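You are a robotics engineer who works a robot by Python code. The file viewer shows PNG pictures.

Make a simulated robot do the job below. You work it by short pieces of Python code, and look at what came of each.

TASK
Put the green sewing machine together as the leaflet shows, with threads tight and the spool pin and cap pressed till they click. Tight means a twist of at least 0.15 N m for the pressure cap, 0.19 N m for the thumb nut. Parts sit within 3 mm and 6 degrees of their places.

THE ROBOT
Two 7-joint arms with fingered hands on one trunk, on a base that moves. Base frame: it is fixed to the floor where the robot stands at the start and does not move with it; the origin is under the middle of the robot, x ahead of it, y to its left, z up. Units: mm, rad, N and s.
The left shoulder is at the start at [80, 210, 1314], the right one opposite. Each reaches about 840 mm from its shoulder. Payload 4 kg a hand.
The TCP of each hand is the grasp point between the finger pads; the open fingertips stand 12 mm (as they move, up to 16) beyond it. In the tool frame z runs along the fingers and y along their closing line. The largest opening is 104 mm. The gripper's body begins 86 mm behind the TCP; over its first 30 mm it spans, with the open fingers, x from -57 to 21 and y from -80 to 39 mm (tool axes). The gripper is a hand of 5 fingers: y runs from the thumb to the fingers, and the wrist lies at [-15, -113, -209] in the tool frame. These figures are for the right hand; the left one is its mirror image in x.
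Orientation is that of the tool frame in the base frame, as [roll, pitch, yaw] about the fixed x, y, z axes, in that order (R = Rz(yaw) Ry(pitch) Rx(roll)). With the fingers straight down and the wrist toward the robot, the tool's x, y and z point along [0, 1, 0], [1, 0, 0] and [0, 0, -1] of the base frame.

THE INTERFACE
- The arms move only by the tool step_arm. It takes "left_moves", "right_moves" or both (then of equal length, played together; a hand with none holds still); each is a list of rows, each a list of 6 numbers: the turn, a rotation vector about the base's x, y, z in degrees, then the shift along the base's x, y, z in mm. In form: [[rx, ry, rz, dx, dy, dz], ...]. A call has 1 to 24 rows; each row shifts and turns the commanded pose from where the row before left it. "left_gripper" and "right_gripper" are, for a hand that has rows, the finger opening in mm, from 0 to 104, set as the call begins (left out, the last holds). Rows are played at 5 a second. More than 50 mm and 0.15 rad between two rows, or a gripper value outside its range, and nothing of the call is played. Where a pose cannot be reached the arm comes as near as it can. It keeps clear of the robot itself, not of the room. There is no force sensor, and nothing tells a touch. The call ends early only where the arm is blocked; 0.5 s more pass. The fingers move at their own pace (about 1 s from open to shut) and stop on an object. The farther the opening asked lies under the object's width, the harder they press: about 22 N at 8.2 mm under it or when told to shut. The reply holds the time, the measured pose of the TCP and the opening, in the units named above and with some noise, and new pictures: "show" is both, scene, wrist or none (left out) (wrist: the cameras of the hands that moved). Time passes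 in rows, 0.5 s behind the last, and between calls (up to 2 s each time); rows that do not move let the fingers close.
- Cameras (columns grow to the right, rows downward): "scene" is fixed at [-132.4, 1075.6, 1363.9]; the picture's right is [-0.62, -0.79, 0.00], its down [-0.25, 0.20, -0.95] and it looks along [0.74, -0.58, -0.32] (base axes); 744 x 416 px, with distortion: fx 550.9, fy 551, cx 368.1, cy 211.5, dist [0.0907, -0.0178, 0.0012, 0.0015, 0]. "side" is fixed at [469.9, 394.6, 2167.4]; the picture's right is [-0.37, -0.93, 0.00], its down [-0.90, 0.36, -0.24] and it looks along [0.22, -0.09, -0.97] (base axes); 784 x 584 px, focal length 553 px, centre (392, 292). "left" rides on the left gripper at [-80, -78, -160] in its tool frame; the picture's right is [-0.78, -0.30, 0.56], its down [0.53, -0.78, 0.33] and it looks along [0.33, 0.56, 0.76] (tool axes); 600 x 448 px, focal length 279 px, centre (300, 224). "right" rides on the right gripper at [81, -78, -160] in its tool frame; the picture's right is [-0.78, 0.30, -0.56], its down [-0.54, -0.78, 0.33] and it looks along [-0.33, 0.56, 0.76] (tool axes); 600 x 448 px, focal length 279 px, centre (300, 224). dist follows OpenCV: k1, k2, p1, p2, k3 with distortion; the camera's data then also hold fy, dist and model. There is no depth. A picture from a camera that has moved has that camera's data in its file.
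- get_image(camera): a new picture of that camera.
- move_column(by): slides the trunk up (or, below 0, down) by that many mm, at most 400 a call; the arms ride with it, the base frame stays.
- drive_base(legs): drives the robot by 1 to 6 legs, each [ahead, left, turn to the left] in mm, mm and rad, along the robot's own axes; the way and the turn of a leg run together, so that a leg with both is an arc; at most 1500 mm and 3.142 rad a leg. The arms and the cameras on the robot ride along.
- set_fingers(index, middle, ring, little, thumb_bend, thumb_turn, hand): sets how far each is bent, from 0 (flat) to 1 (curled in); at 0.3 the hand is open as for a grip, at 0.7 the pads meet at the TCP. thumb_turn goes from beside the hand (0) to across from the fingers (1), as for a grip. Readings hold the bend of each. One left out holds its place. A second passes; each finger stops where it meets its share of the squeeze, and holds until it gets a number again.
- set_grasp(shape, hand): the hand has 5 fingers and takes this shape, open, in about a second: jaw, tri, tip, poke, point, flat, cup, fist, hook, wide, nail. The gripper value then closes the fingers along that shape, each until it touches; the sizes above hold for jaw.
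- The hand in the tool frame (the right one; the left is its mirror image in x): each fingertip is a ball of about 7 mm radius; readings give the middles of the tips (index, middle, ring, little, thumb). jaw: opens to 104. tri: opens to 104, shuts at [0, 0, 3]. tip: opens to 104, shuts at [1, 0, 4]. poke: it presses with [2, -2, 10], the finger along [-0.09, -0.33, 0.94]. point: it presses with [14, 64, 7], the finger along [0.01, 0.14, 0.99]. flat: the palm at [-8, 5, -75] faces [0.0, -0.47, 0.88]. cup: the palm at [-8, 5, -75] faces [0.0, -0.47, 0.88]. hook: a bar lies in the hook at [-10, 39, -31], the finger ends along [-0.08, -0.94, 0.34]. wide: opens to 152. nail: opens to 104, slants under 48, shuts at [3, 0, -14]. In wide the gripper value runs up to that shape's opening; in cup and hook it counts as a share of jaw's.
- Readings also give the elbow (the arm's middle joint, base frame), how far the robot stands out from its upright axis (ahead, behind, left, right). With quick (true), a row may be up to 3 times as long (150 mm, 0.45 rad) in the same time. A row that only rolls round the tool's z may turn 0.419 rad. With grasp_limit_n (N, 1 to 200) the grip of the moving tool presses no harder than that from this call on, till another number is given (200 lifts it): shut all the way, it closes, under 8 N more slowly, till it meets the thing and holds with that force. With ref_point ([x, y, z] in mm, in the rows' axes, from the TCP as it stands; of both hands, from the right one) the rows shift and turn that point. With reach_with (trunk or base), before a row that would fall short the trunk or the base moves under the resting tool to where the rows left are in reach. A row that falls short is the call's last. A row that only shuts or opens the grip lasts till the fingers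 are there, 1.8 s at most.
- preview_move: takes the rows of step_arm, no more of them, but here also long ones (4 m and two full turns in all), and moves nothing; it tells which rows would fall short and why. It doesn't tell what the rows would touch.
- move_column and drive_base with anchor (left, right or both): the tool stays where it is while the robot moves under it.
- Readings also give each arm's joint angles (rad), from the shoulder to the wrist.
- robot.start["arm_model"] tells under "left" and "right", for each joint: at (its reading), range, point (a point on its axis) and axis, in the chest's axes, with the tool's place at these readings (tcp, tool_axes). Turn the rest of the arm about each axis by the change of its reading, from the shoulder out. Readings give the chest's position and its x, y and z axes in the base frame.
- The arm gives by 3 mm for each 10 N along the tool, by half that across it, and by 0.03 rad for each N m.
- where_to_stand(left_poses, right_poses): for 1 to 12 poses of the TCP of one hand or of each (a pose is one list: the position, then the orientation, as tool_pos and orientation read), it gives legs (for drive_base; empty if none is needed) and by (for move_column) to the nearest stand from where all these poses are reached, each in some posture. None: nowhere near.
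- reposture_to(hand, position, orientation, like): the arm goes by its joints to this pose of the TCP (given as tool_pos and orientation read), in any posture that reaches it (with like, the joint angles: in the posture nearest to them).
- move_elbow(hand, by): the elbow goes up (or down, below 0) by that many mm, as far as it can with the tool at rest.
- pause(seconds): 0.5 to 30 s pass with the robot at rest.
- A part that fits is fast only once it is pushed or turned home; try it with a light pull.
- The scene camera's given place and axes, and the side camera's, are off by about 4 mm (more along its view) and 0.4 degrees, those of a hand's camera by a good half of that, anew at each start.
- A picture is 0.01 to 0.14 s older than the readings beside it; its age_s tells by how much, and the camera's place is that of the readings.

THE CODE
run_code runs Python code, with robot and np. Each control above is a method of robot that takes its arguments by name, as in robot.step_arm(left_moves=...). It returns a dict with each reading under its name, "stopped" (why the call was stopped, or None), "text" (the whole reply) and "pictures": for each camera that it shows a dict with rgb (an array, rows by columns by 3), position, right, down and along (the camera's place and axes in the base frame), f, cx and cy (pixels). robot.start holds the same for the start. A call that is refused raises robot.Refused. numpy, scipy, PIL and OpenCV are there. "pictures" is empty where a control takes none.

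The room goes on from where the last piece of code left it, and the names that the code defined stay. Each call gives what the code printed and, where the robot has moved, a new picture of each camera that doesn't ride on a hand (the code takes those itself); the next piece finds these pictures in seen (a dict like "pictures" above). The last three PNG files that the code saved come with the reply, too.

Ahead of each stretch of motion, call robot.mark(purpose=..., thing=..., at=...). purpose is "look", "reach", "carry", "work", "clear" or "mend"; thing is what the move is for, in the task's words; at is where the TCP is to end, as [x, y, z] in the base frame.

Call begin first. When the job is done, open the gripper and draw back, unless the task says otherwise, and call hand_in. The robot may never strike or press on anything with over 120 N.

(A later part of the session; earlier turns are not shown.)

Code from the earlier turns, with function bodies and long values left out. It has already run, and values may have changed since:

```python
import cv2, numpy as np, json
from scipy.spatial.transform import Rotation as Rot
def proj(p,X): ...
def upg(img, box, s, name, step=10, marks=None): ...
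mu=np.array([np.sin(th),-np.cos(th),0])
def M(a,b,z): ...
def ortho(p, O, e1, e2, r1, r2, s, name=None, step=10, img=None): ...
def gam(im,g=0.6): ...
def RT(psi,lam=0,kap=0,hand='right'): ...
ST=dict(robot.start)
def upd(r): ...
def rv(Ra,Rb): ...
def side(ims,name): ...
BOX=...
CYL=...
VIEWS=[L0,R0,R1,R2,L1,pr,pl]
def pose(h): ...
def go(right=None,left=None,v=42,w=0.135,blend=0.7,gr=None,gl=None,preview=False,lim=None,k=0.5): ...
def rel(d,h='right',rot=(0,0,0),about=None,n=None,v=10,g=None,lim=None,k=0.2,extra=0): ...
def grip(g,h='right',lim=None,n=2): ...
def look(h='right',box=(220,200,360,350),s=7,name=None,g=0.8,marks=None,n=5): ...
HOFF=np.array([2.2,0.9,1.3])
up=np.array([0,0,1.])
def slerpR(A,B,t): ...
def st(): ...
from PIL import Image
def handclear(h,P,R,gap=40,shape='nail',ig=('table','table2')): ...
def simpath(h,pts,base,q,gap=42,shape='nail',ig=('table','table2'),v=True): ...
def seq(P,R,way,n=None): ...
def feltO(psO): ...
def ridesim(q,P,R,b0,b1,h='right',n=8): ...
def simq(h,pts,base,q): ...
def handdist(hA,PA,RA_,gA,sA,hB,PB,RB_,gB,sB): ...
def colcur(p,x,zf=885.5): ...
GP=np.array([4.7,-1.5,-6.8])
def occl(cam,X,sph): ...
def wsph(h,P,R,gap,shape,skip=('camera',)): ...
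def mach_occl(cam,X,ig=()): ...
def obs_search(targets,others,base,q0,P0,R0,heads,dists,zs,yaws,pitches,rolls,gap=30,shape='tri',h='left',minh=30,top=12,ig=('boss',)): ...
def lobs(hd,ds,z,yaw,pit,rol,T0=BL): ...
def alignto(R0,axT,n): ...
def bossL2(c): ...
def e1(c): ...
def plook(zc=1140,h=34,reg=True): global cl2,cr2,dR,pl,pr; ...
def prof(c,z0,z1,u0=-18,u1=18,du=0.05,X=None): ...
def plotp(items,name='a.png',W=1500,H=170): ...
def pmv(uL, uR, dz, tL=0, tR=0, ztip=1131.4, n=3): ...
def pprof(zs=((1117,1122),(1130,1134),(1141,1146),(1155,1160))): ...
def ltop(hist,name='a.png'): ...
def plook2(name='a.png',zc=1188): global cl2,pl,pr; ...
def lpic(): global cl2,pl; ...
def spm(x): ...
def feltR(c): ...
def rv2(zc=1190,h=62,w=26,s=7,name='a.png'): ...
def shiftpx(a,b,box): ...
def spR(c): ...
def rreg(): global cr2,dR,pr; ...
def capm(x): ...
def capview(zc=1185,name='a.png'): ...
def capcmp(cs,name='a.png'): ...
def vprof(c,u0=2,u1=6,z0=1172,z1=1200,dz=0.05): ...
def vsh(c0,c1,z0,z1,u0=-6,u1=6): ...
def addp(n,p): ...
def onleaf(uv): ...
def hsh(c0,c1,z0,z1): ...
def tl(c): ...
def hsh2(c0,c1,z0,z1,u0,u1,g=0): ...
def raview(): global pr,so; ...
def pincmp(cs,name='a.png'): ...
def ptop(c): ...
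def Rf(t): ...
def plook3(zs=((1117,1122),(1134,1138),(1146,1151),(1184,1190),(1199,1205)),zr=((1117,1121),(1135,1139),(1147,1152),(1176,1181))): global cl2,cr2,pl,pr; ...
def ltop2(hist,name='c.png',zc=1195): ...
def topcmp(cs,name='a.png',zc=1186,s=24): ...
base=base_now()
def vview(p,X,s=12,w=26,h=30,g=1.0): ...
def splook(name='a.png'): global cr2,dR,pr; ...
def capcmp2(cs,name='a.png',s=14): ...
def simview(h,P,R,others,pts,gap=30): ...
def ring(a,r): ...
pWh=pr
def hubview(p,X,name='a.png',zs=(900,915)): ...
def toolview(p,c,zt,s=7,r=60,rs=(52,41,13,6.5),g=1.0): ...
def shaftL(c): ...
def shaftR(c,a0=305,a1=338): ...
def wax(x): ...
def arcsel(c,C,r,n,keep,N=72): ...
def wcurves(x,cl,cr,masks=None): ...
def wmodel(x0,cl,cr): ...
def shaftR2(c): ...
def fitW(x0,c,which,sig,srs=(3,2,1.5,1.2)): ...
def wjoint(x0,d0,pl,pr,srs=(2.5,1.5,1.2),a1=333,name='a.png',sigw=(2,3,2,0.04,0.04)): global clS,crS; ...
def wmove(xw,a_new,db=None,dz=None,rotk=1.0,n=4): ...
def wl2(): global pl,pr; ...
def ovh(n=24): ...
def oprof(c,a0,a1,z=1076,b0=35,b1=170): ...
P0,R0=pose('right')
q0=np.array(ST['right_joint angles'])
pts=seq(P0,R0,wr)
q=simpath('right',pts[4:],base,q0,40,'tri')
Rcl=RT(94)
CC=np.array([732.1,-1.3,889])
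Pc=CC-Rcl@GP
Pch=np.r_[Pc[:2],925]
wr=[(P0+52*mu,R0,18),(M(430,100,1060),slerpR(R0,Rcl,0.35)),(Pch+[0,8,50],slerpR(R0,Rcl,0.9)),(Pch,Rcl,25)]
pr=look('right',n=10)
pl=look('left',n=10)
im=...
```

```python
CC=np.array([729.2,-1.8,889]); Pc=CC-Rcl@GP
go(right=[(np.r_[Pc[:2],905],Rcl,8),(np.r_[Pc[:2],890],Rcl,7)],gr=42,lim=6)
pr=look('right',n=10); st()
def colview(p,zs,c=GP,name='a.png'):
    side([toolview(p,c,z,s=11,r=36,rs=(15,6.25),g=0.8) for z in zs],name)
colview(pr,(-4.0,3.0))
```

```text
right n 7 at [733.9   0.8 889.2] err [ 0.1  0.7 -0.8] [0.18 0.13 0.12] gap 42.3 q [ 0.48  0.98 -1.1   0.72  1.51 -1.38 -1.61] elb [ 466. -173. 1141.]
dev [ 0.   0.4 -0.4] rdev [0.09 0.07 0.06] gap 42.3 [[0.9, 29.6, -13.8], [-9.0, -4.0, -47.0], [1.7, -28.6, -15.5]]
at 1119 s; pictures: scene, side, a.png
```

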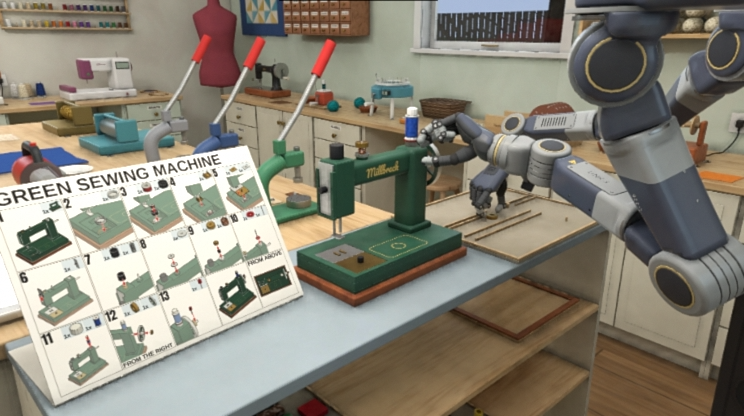

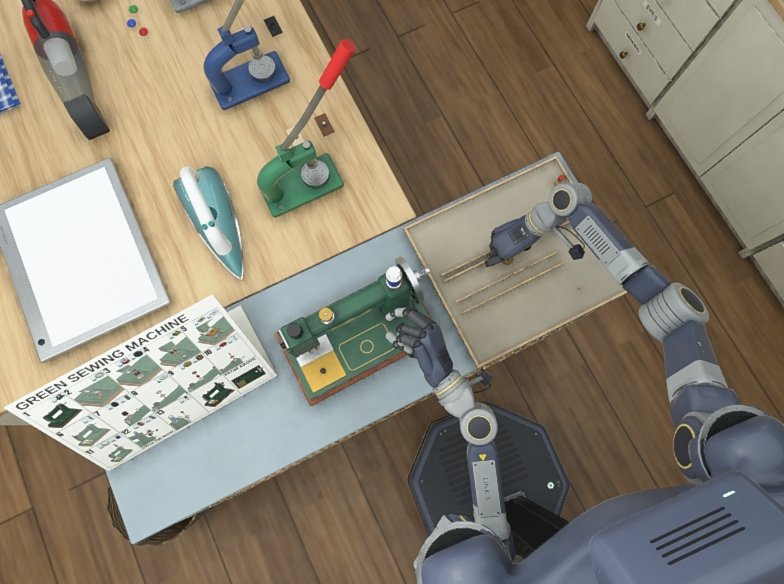

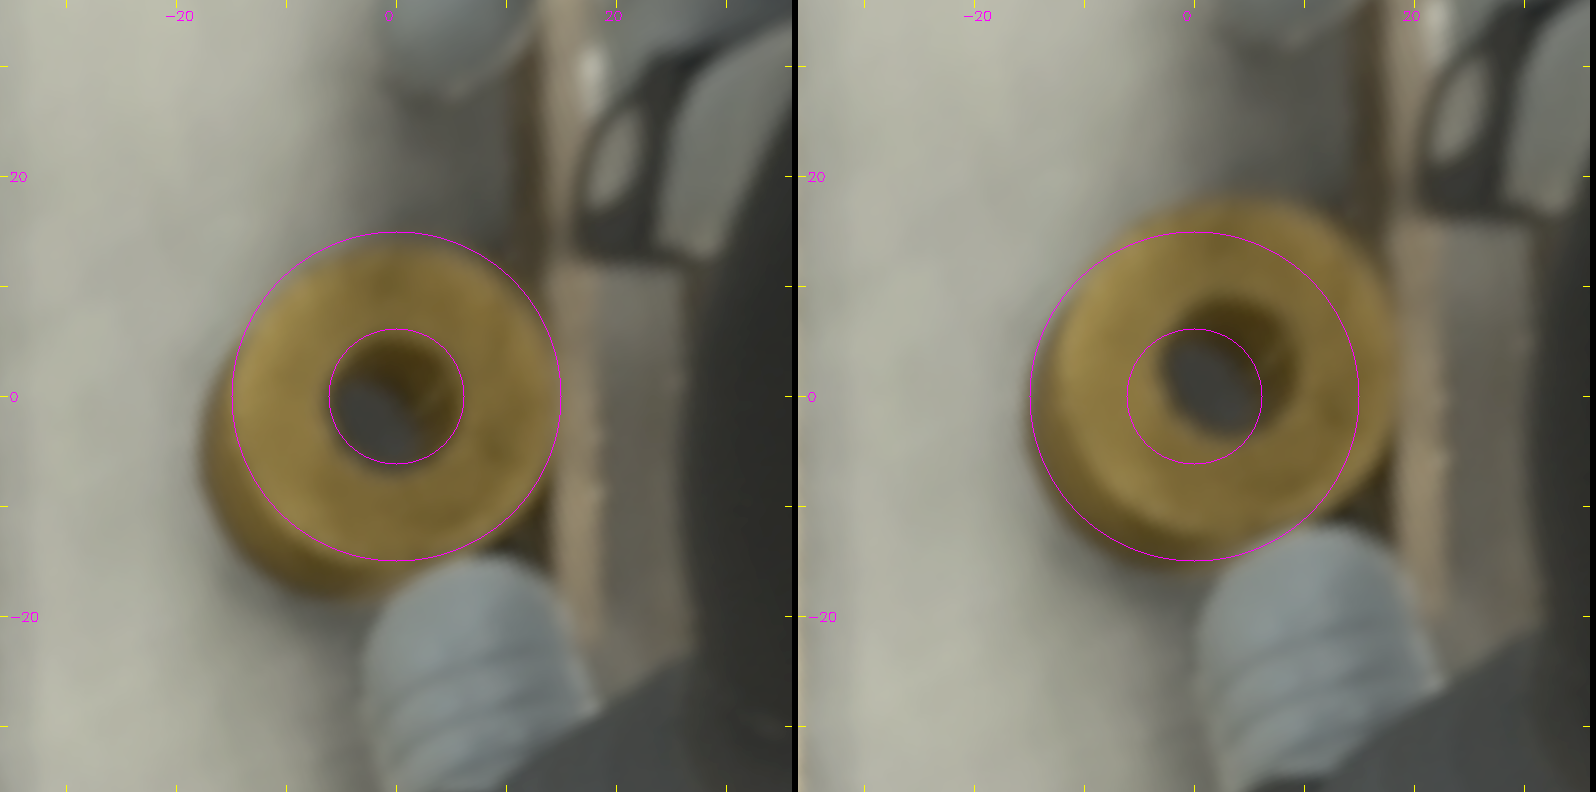

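```python
P0,R0=pose('right')
d=R0@np.array([0.5,-1.3,0]); d[2]=881.5-P0[2]
rel(d,n=3,k=0)
pr=look('right',n=10); st(); colview(pr,(-12.0,-5.0))
```

```text
est [733.4  -0.9 881.5] dev [0.2 0.6 0.2] [0.14 0.09 0.  ] gap 42.6
dev [0.2 0.6 0.2] rdev [0.14 0.09 0.  ] gap 42.6 [[0.9, 29.6, -13.8], [-9.0, -4.0, -47.0], [1.7, -28.6, -15.5]]
at 1120 s; pictures: scene, side, a.png
```

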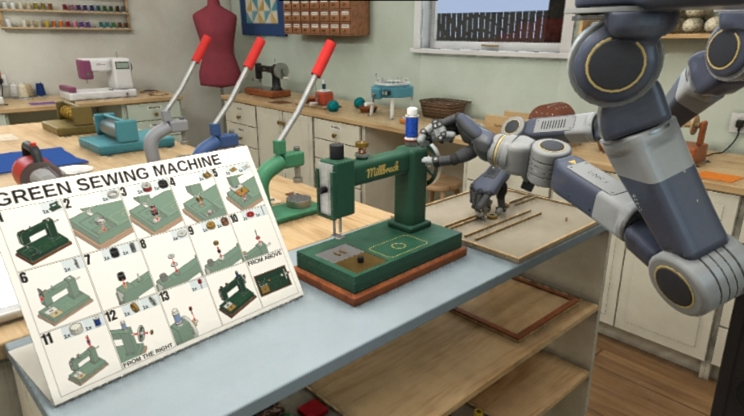

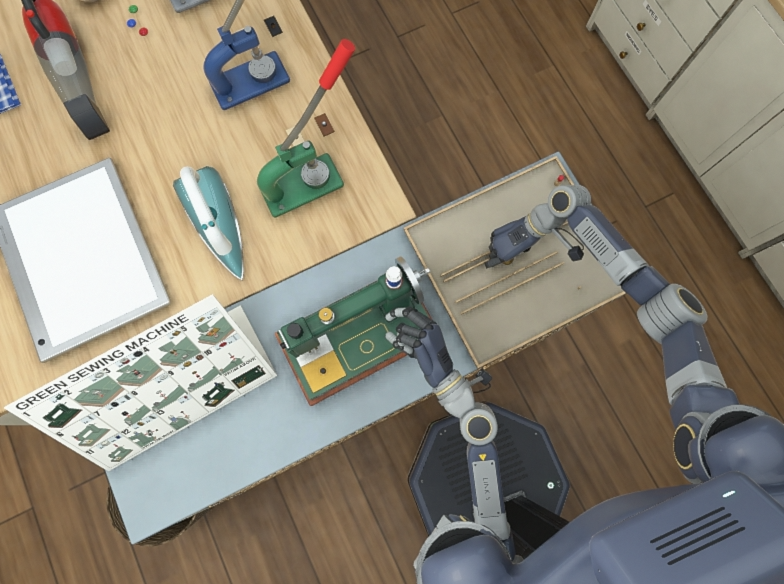

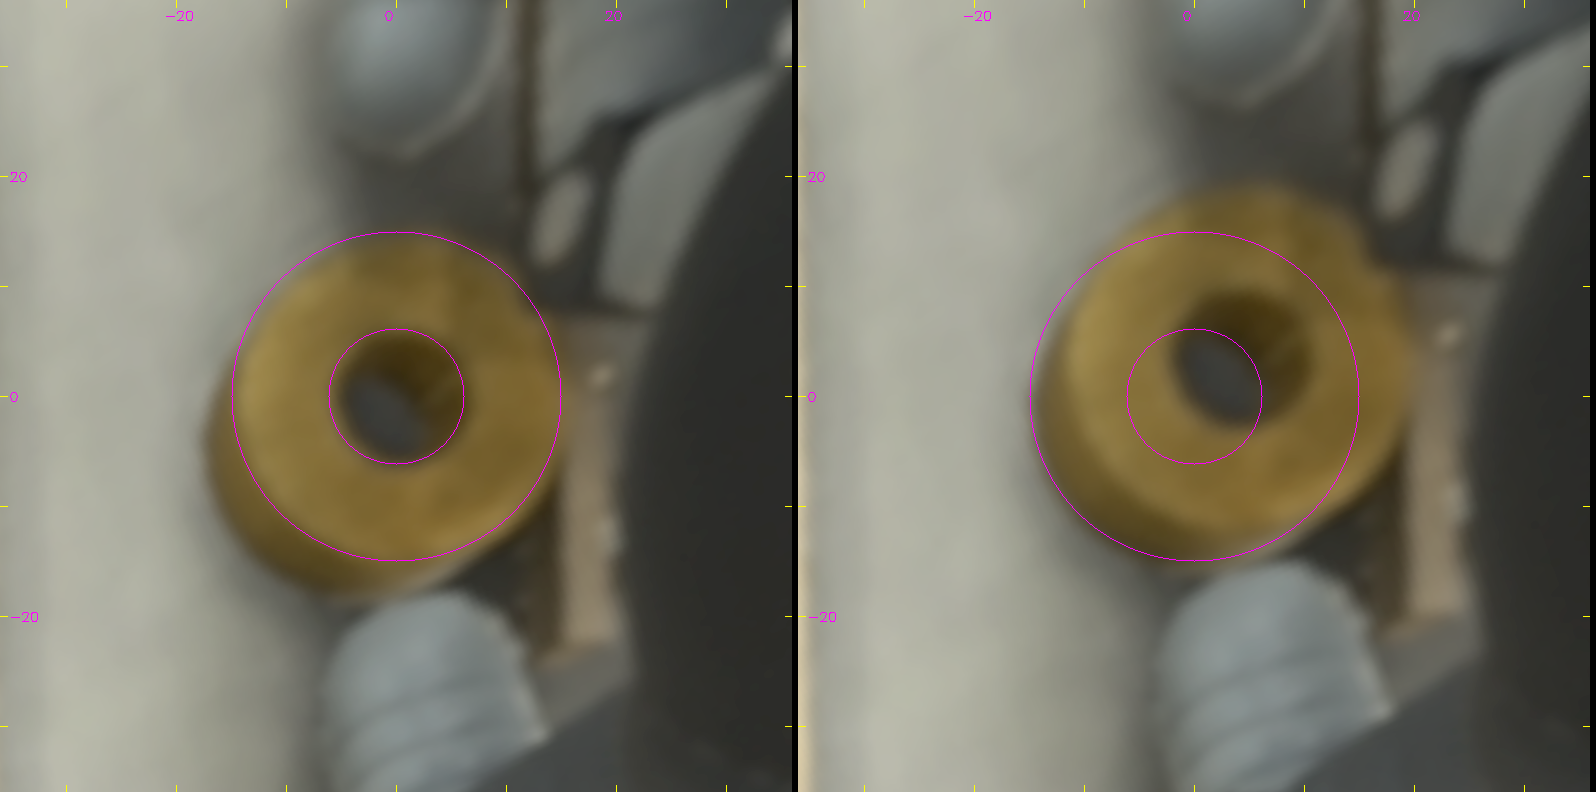

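```python
rel([0,0,-2.5],n=2,k=0)
pr=look('right',n=10); st(); colview(pr,(-14.5,-7.0))
```

```text
est [733.4  -0.9 879. ] dev [0.2 2.2 1.7] [ 0.19  0.01 -0.02] gap 42.8
dev [0.2 2.2 1.7] rdev [ 0.19  0.01 -0.02] gap 42.8 [[1.0, 28.2, -14.3], [-9.0, -4.0, -47.0], [1.7, -28.6, -15.5]]
at 1121 s; pictures: scene, side, a.png
```

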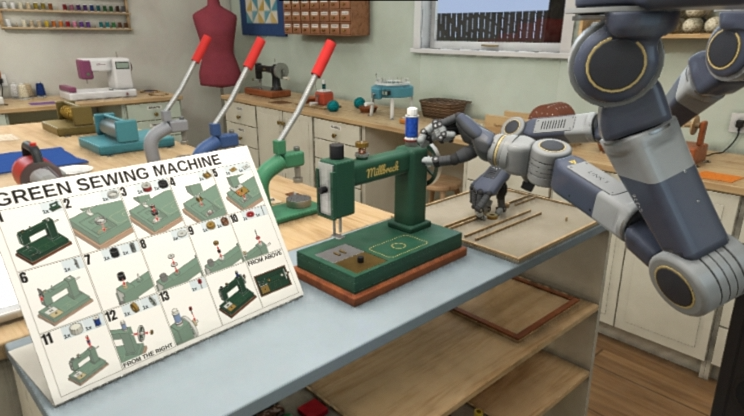

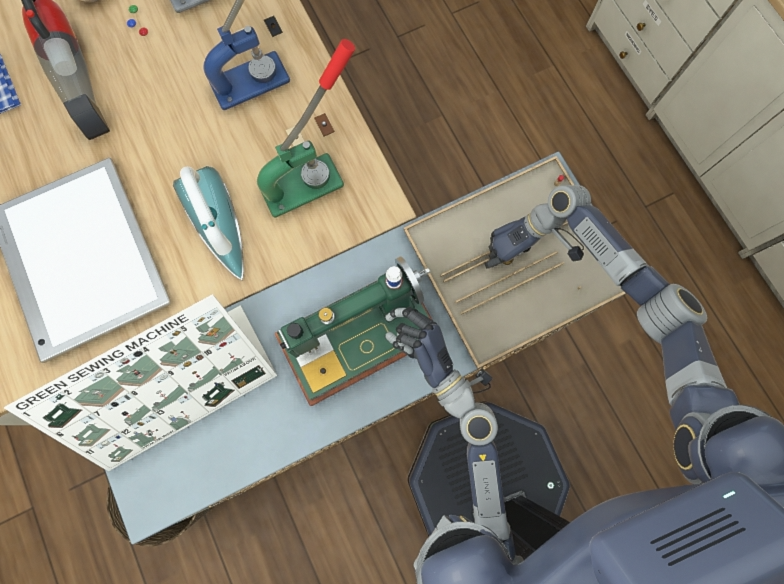

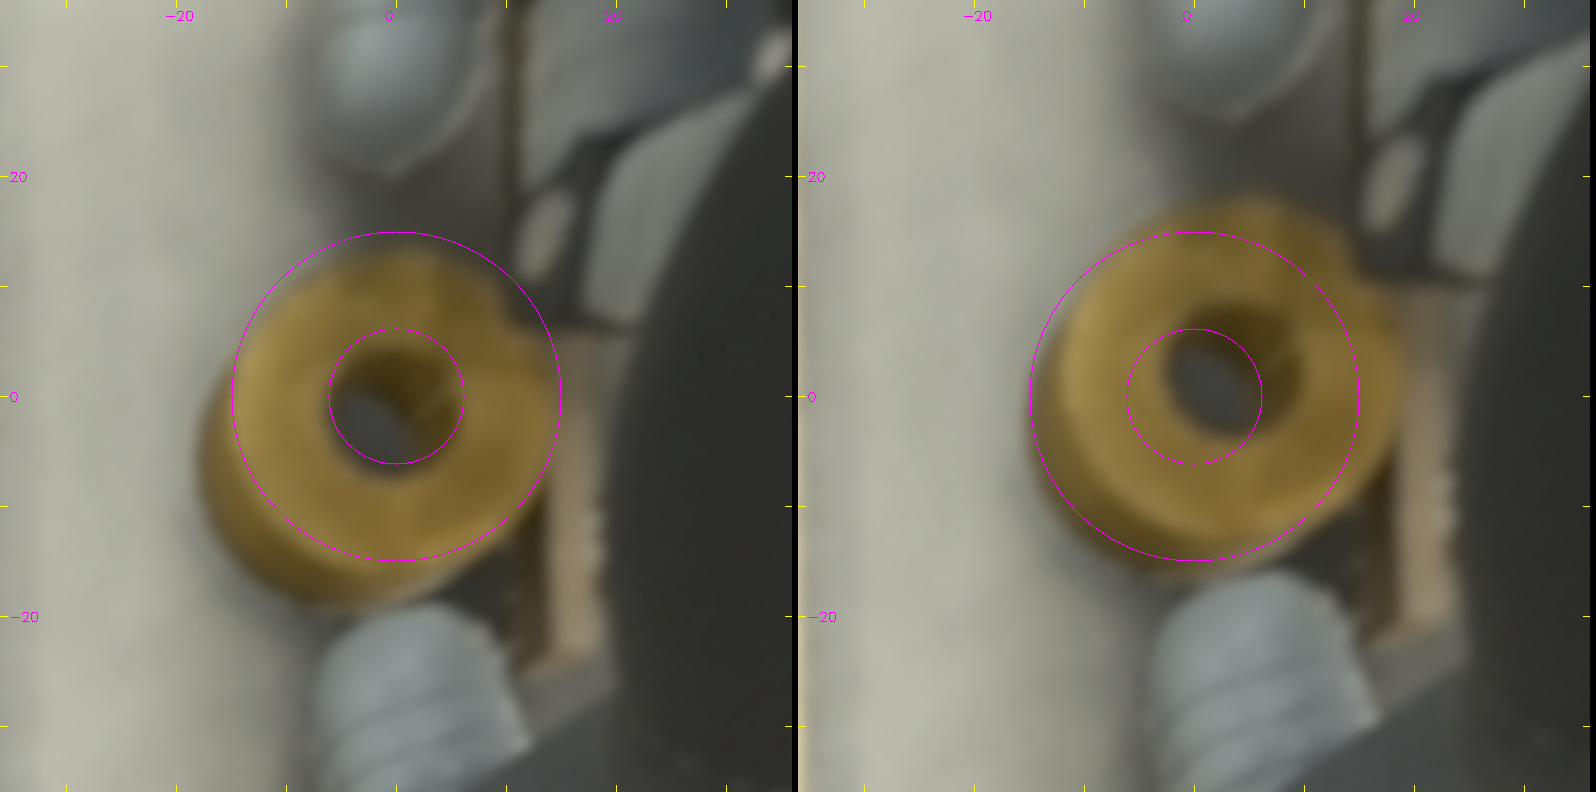

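```python
grip(0,lim=6,n=1)
pC0=look('right',n=8)
robot.mark(purpose='carry',thing='brass collar',at=[float(x) for x in M(316,103,1073)])
rel([0,0,24],n=3,k=0)
pC1=look('right',n=8); st()
side([toolview(p,GP,-13.5,s=11,r=36,rs=(15,6.25),g=0.8) for p in (pC0,pC1)],'a.png')
```

```text
gap 32.3 tips [2.0, 21.3, -14.3] [2.4, -24.2, -15.0] dev [0.2 2.3 1.4]
est [733.4  -0.9 903. ] dev [-1.6  1.   0.1] [ 0.14  0.01 -0.03] gap 19.6
dev [-1.6  1.1  0.1] rdev [ 0.14  0.01 -0.02] gap 19.6 [[4.2, 7.0, -13.5], [-9.0, -4.0, -47.0], [1.8, -28.1, -14.5]]
at 1123 s; pictures: scene, side, a.png
```

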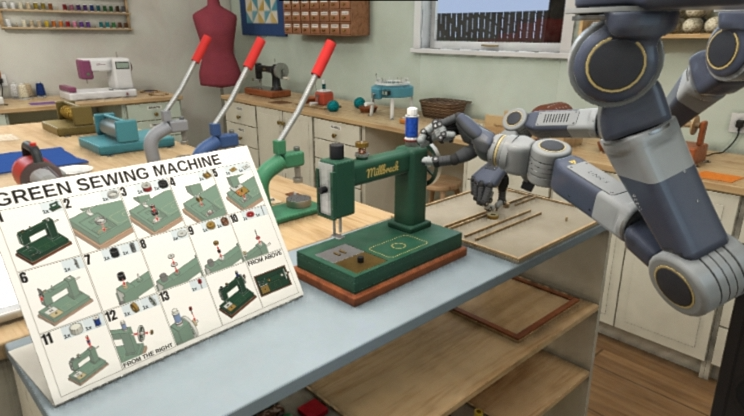

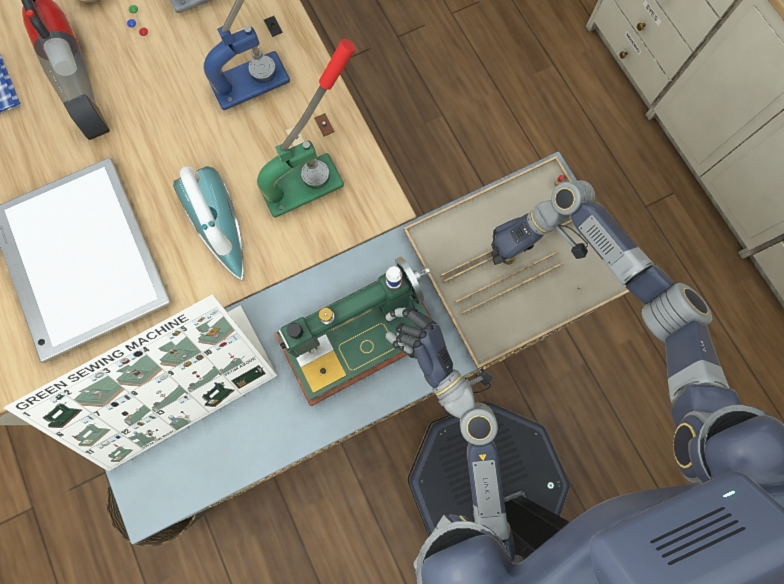

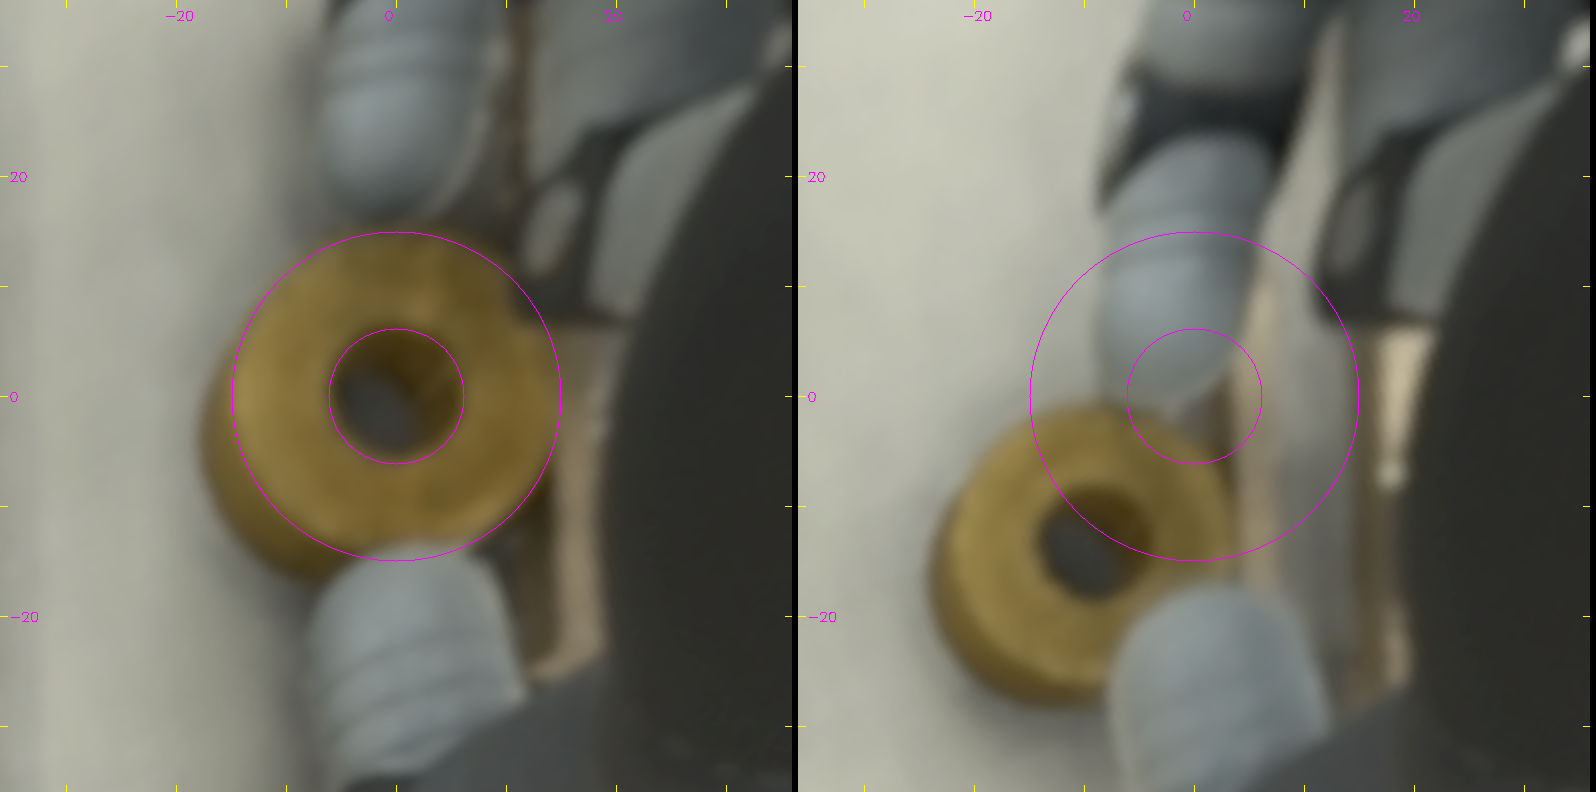

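```python
print(CYL['holder'],CYL['peg'],CYL['cotter'])
ims=[]
for p,X in ((pC1,(729,-6,894)),(pWh,(767,-99,888)),(pWh,(767,-99,900))):
    im=gam(ortho(p,np.array(X,float),np.array([0,-1.,0]),np.array([1.,0,0]),(-28,28),(-28,28),10,step=10),0.9).copy(); cv2.drawMarker(im,(280,280),(255,0,255)); ims.append(im)
cv2.circle(ims[0],(280,280),150,(255,0,255),1)
side(ims,'a.png')
c=[]
for nm,X in (('holder',np.array([767,-99,895.])),('cotter',np.array([864.8,-196.1,910]))):
  for i,p in enumerate(VIEWS):
    try:
        q=proj(p,np.array([X]))[0]; d=X-p['position']
        if d@p['along']>0 and 15<q[0]<585 and 15<q[1]<433 and np.linalg.norm(d)<400 and not(q[0]>300 and q[1]>170): c.append((nm,i,round(np.linalg.norm(d)),q.round().tolist(),(d/np.linalg.norm(d)).round(2).tolist()))
    except Exception as e: pass
print(len(c))
for x in c[::max(1,len(c)//40)]: print(x)
```

```text
(767, -100, 8, 885, 900) [np.float64(762.9682400468415), np.float64(-55.332552134970285), 3, 885, 896] [np.float64(864.750018034188), np.float64(-196.1247892067792), 7, 885, 924]
61
('holder', 22, 173, [123.0, 418.0], [-0.09, -0.63, -0.77])
('holder', 34, 244, [199.0, 129.0], [0.6, 0.22, -0.77])
('holder', 35, 267, [174.0, 154.0], [0.53, 0.17, -0.83])
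('holder', 39, 253, [229.0, 206.0], [0.48, -0.33, -0.81])
('holder', 40, 237, [227.0, 192.0], [0.52, -0.34, -0.78])
('holder', 41, 237, [227.0, 192.0], [0.52, -0.34, -0.78])
('holder', 42, 255, [228.0, 207.0], [0.48, -0.32, -0.82])
('holder', 43, 255, [228.0, 207.0], [0.48, -0.32, -0.82])
('holder', 209, 219, [141.0, 247.0], [0.24, 0.16, -0.96])
('holder', 210, 220, [138.0, 246.0], [0.23, 0.17, -0.96])
('holder', 211, 183, [152.0, 232.0], [0.29, 0.18, -0.94])
('holder', 212, 183, [151.0, 229.0], [0.29, 0.18, -0.94])
('holder', 285, 190, [219.0, 289.0], [0.17, -0.37, -0.91])
('holder', 286, 165, [229.0, 281.0], [0.17, -0.41, -0.9])
('holder', 287, 161, [232.0, 278.0], [0.18, -0.42, -0.89])
('holder', 288, 175, [224.0, 288.0], [0.16, -0.38, -0.91])
('holder', 373, 235, [277.0, 186.0], [0.65, -0.13, -0.75])
('holder', 374, 216, [300.0, 170.0], [0.71, -0.15, -0.69])
('holder', 375, 216, [300.0, 170.0], [0.71, -0.15, -0.69])
('holder', 376, 229, [287.0, 181.0], [0.67, -0.14, -0.73])
('holder', 377, 229, [287.0, 181.0], [0.67, -0.14, -0.73])
('holder', 382, 275, [244.0, 289.0], [0.38, -0.18, -0.91])
('holder', 383, 246, [259.0, 280.0], [0.43, -0.2, -0.88])
('holder', 384, 246, [260.0, 281.0], [0.43, -0.2, -0.88])
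('holder', 385, 260, [252.0, 284.0], [0.4, -0.19, -0.9])
('holder', 386, 260, [252.0, 284.0], [0.4, -0.19, -0.9])
('holder', 387, 185, [186.0, 276.0], [0.27, 0.09, -0.96])
('holder', 388, 157, [203.0, 266.0], [0.33, 0.09, -0.94])
('holder', 389, 156, [204.0, 265.0], [0.33, 0.09, -0.94])
('holder', 390, 154, [205.0, 264.0], [0.34, 0.09, -0.94])
('holder', 391, 170, [196.0, 271.0], [0.31, 0.08, -0.95])
('holder', 392, 170, [196.0, 271.0], [0.31, 0.08, -0.95])
('holder', 429, 308, [92.0, 366.0], [-0.07, -0.01, -1.0])
('holder', 473, 351, [260.0, 179.0], [0.63, 0.09, -0.77])
('holder', 474, 297, [289.0, 141.0], [0.74, 0.12, -0.66])
('holder', 475, 298, [289.0, 140.0], [0.75, 0.13, -0.65])
('holder', 476, 328, [270.0, 164.0], [0.68, 0.11, -0.73])
('holder', 531, 267, [255.0, 415.0], [0.04, -0.47, -0.88])
('holder', 535, 237, [278.0, 428.0], [0.03, -0.53, -0.85])
('cotter', 30, 270, [114.0, 248.0], [0.66, -0.22, -0.72])
('cotter', 31, 251, [73.0, 239.0], [0.72, -0.22, -0.66])
('cotter', 32, 251, [73.0, 239.0], [0.72, -0.22, -0.66])
('cotter', 33, 259, [93.0, 231.0], [0.74, -0.21, -0.63])
('cotter', 34, 302, [337.0, 155.0], [0.81, -0.15, -0.57])
('cotter', 35, 320, [308.0, 163.0], [0.74, -0.16, -0.65])
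('cotter', 39, 341, [247.0, 96.0], [0.64, -0.53, -0.56])
('cotter', 40, 331, [246.0, 79.0], [0.66, -0.54, -0.52])
('cotter', 41, 331, [246.0, 79.0], [0.66, -0.54, -0.52])
('cotter', 42, 343, [246.0, 98.0], [0.64, -0.52, -0.56])
('cotter', 43, 343, [246.0, 98.0], [0.64, -0.52, -0.56])
('cotter', 285, 264, [264.0, 142.0], [0.49, -0.63, -0.6])
('cotter', 286, 246, [275.0, 123.0], [0.51, -0.67, -0.54])
('cotter', 287, 244, [278.0, 118.0], [0.52, -0.67, -0.53])
('cotter', 288, 253, [270.0, 133.0], [0.5, -0.65, -0.57])
('cotter', 374, 313, [414.0, 169.0], [0.8, -0.41, -0.43])
('cotter', 375, 313, [414.0, 169.0], [0.8, -0.41, -0.43])
('cotter', 429, 318, [192.0, 233.0], [0.24, -0.31, -0.92])
('cotter', 440, 331, [393.0, 160.0], [0.61, -0.64, -0.46])
('cotter', 441, 319, [392.0, 165.0], [0.6, -0.65, -0.48])
('cotter', 474, 371, [390.0, 169.0], [0.86, -0.16, -0.48])
('cotter', 475, 371, [390.0, 168.0], [0.86, -0.16, -0.48])
at 1123 s; pictures: a.png
```

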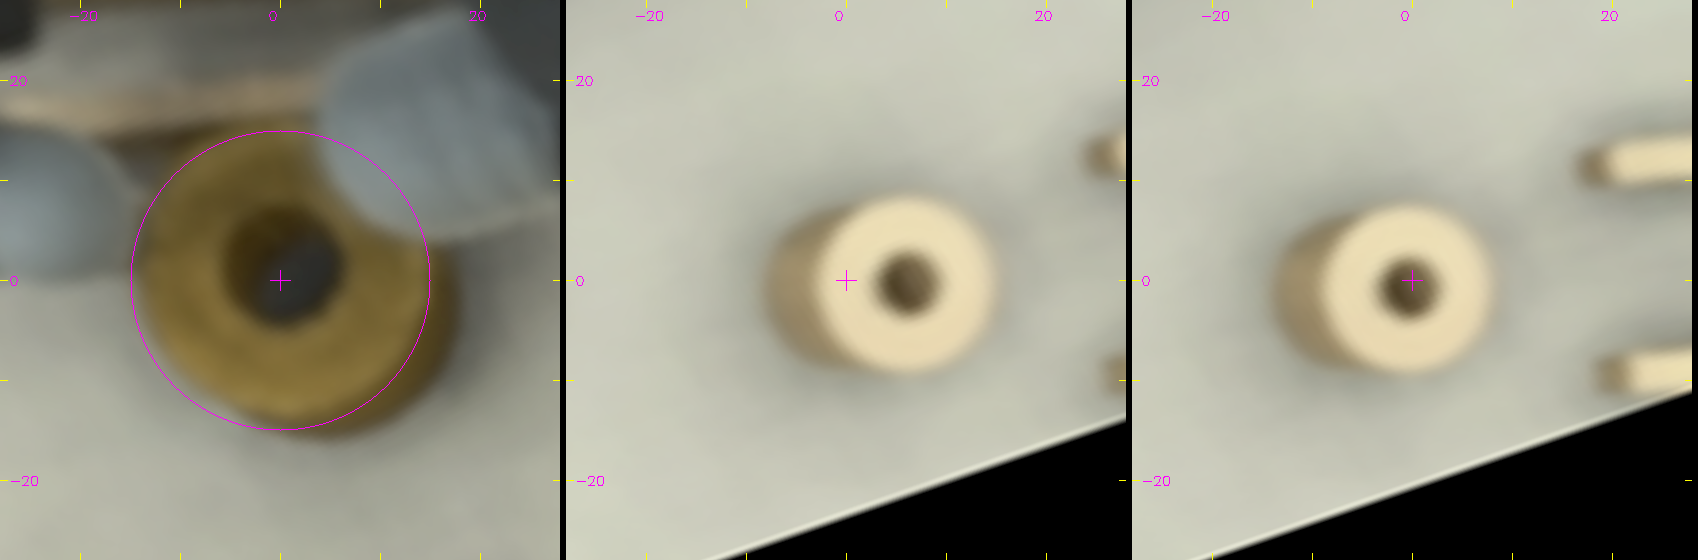

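```python
Rc2=RT(105); CC=np.array([730.3,-6.3,890]); Gc=np.array([1.3,1.0,0]); Pc=CC-Rc2@Gc; print(Pc)
robot.mark(purpose='mend',thing='brass collar',at=[float(Pc[0]),float(Pc[1]),899.0])
go(right=[(np.r_[Pc[:2],922],Rc2)],v=12)
upd(robot.set_grasp(shape='tri',hand='right'))
go(right=[(np.r_[Pc[:2],917],Rc2,2),(np.r_[Pc[:2],900],Rc2,6)],gr=40,lim=10)
pr=look('right',n=10); st()
side([toolview(pr,Gc,z,s=11,r=36,rs=(15,6.25),g=0.8) for z in (6,4)],'a.png')
```

```text
[731.815  -6.929 890.   ]
right n 4 at [731.9  -7.1 920.8] err [ 0.1 -0.1 -1.2] [-0.27  0.08 -0.36] gap 0.2 q [ 0.45  1.06 -1.08  0.68  1.52 -1.54 -1.73] elb [ 478. -172. 1157.]
right n 7 at [731.8  -8.  900.1] err [-0.  -1.1  0.1] [ 0.11 -0.05  0.08] gap 40.5 q [ 0.42  1.04 -1.11  0.61  1.55 -1.5  -1.8 ] elb [ 481. -165. 1155.]
dev [-0.  -0.5  0. ] rdev [ 0.06 -0.02  0.04] gap 40.5 [[9.4, 26.9, 3.6], [-9.4, 27.1, 4.0], [0.3, -27.7, 2.9]]
at 1128 s; pictures: scene, side, a.png
```

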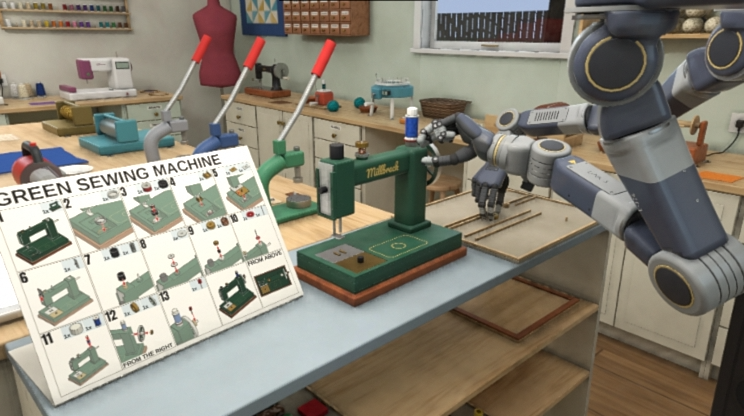

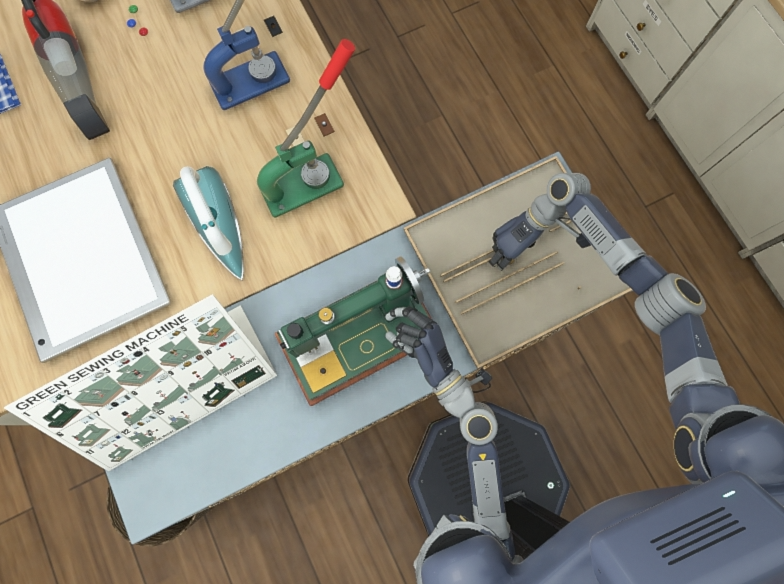

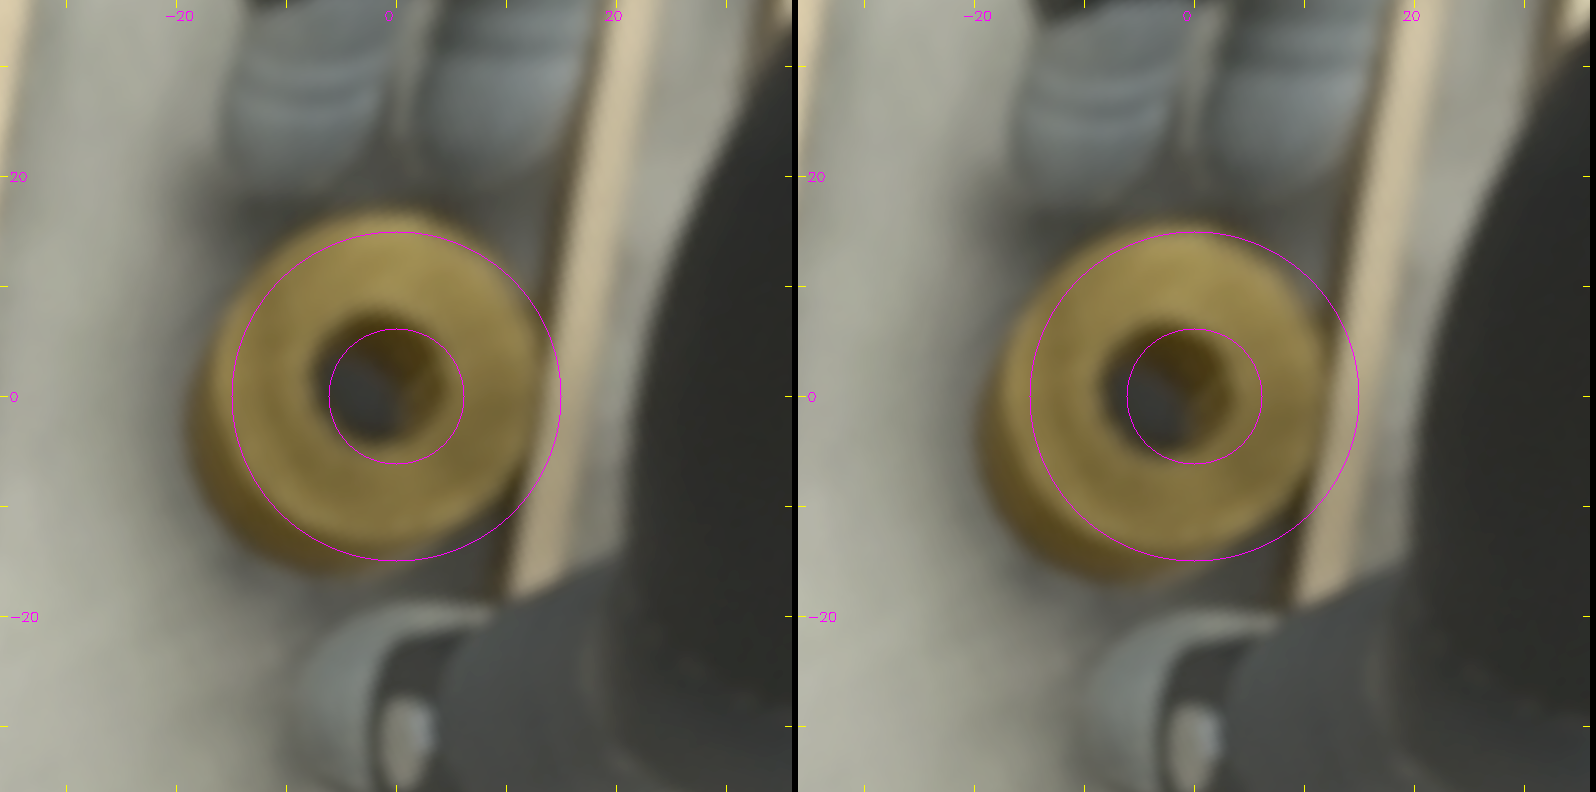

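```python
P0,R0=pose('right'); d=R0@np.array([1.2,1.0,0]); d[2]=-2.2
rel(d,n=2,k=0)
pr=look('right',n=10); st()
side([toolview(pr,Gc,z,s=11,r=36,rs=(15,6.25),g=0.8) for z in (3.8,)],'a.png')
```

```text
est [730.4  -6.8 897.8] dev [0.1 1.1 2. ] [ 0.04 -0.16  0.08] gap 40.5
dev [0.1 1.1 2. ] rdev [ 0.04 -0.16  0.08] gap 40.5 [[7.2, 26.9, 3.5], [-9.4, 27.1, 4.0], [-0.1, -27.5, 3.1]]
at 1129 s; pictures: scene, side, a.png
```

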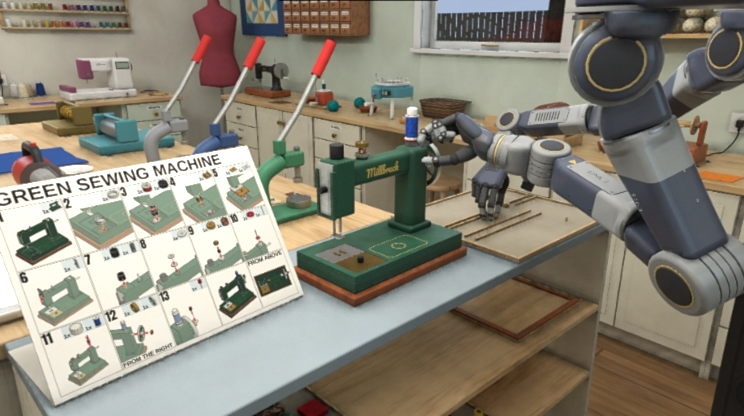

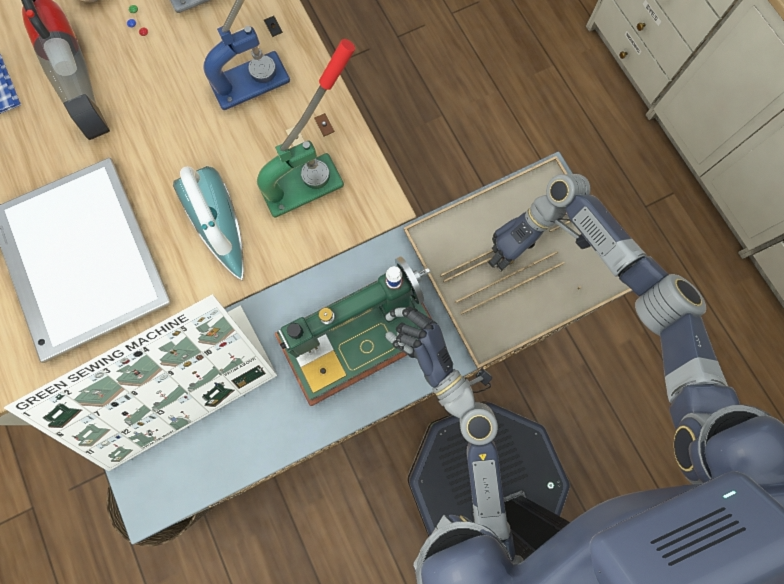

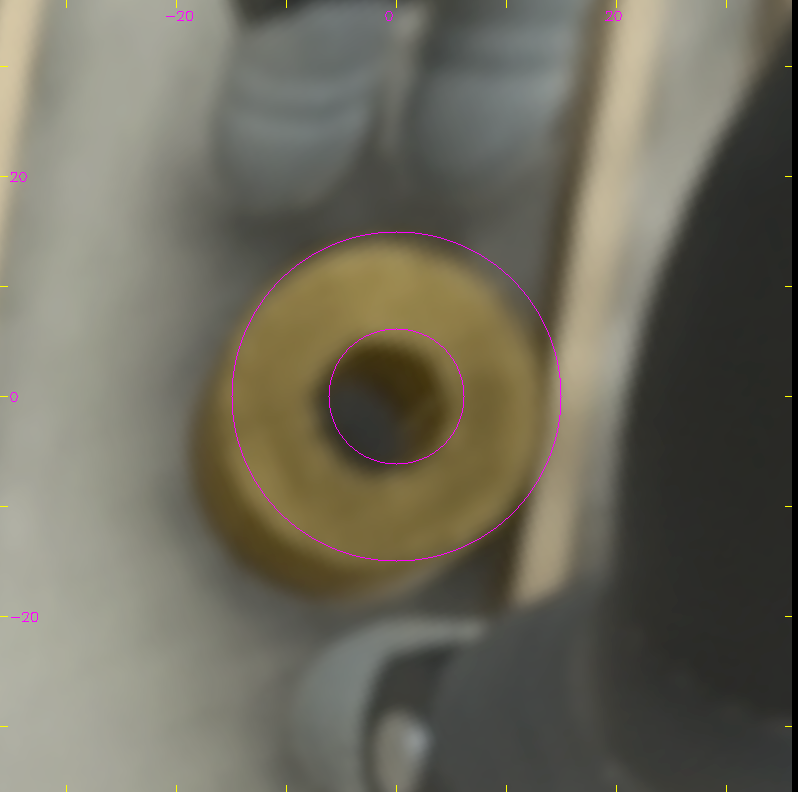

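```python
print(HOFF)
grip(20,lim=10,n=2)
pC0=look('right',n=10); st()
side([toolview(pC0,Gc,z,s=11,r=36,rs=(15,6.25),g=0.8) for z in (5.0,)],'a.png')
```

```text
[2.2 0.9 1.3]
gap 26.7 tips [8.6, 20.1, 4.7] [-0.2, -19.0, 1.7] dev [-0.6  1.3  1.2]
dev [-0.6  1.3  1.2] rdev [ 0.26 -0.11  0.08] gap 26.7 [[8.6, 20.1, 4.7], [-8.4, 20.9, 3.7], [-0.2, -19.0, 1.7]]
at 1130 s; pictures: scene, side, a.png
```

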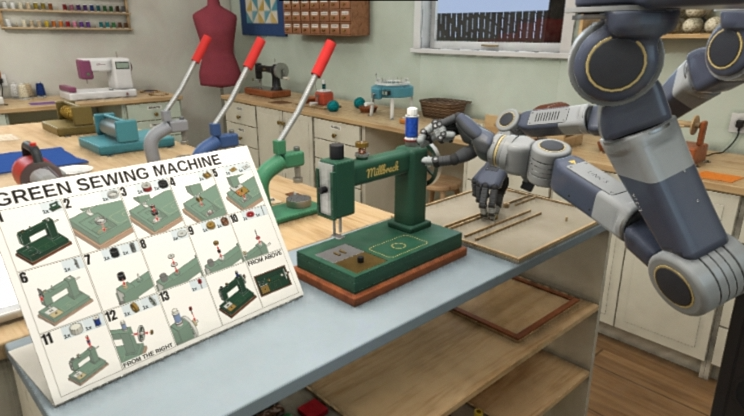

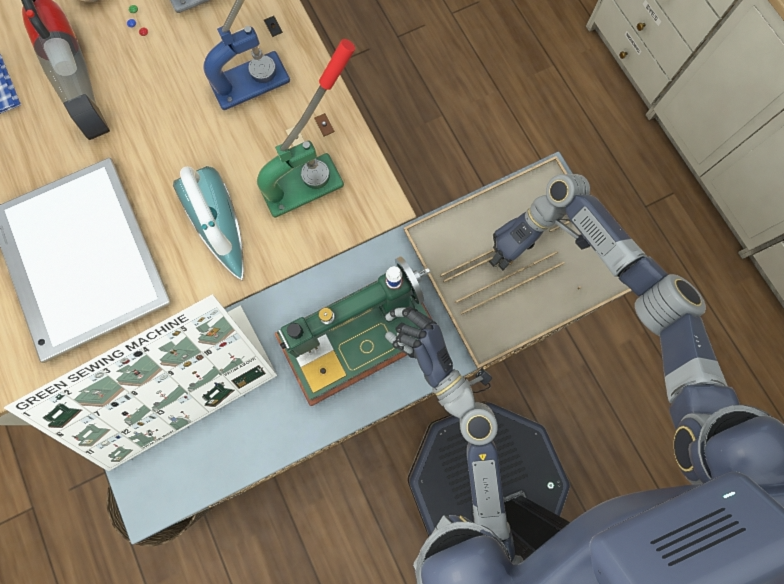

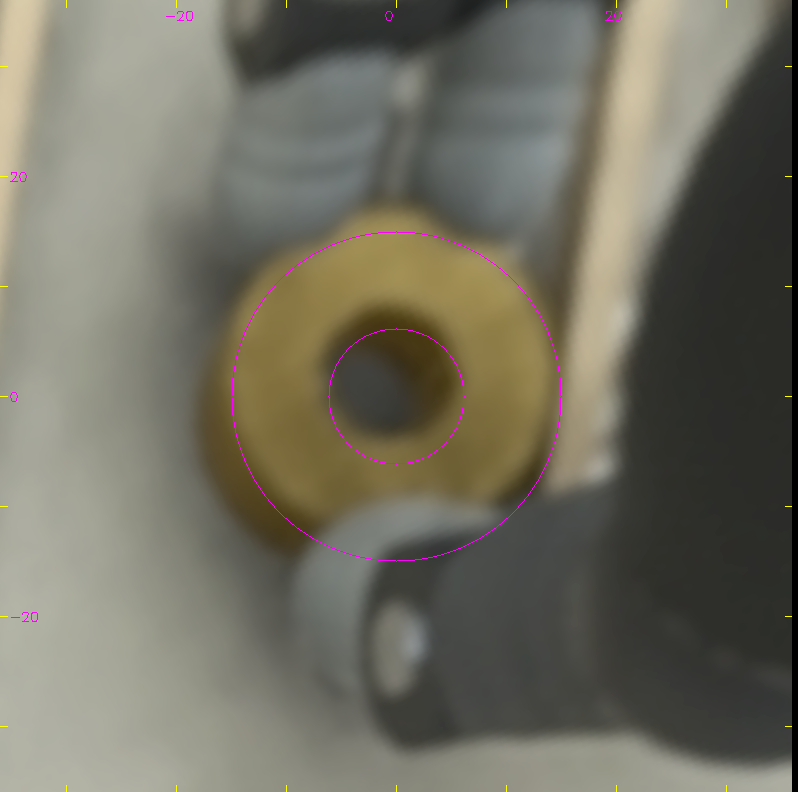

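```python
P0,R0=pose('right'); Rr=Rot.from_rotvec(-2*R0[:,0],degrees=True).as_matrix(); ab=P0+R0@np.array([0,20,12.])
P1=ab+Rr@(P0-ab)+[0,0,-0.5]; R1=Rr@R0
robot.mark(purpose='carry',thing='brass collar',at=[763.5,-99.5,911])
go(right=[(P1,R1,1),(P1+[0,0,4],R1,3),(P1+[-1,0,18],R1,8)],blend=0.3,k=0)
pC1=look('right',n=10); st()
side([toolview(p,Gc,5.0,s=11,r=36,rs=(15,6.25),g=0.8) for p in (pC0,pC1)],'a.png')
```

```text
right n 5 at [728.1  -6.3 914.7] err [-1.4  1.   0. ] [-0.07  0.1   0.02] gap 20.9 q [ 0.45  1.05 -1.09  0.65  1.56 -1.54 -1.78] elb [ 478. -170. 1156.]
dev [-1.4  1.   0. ] rdev [-0.07  0.1   0.02] gap 20.9 [[8.0, 16.0, 2.8], [-9.4, 16.6, 3.3], [1.2, -13.6, 1.7]]
at 1131 s; pictures: scene, side, a.png
```

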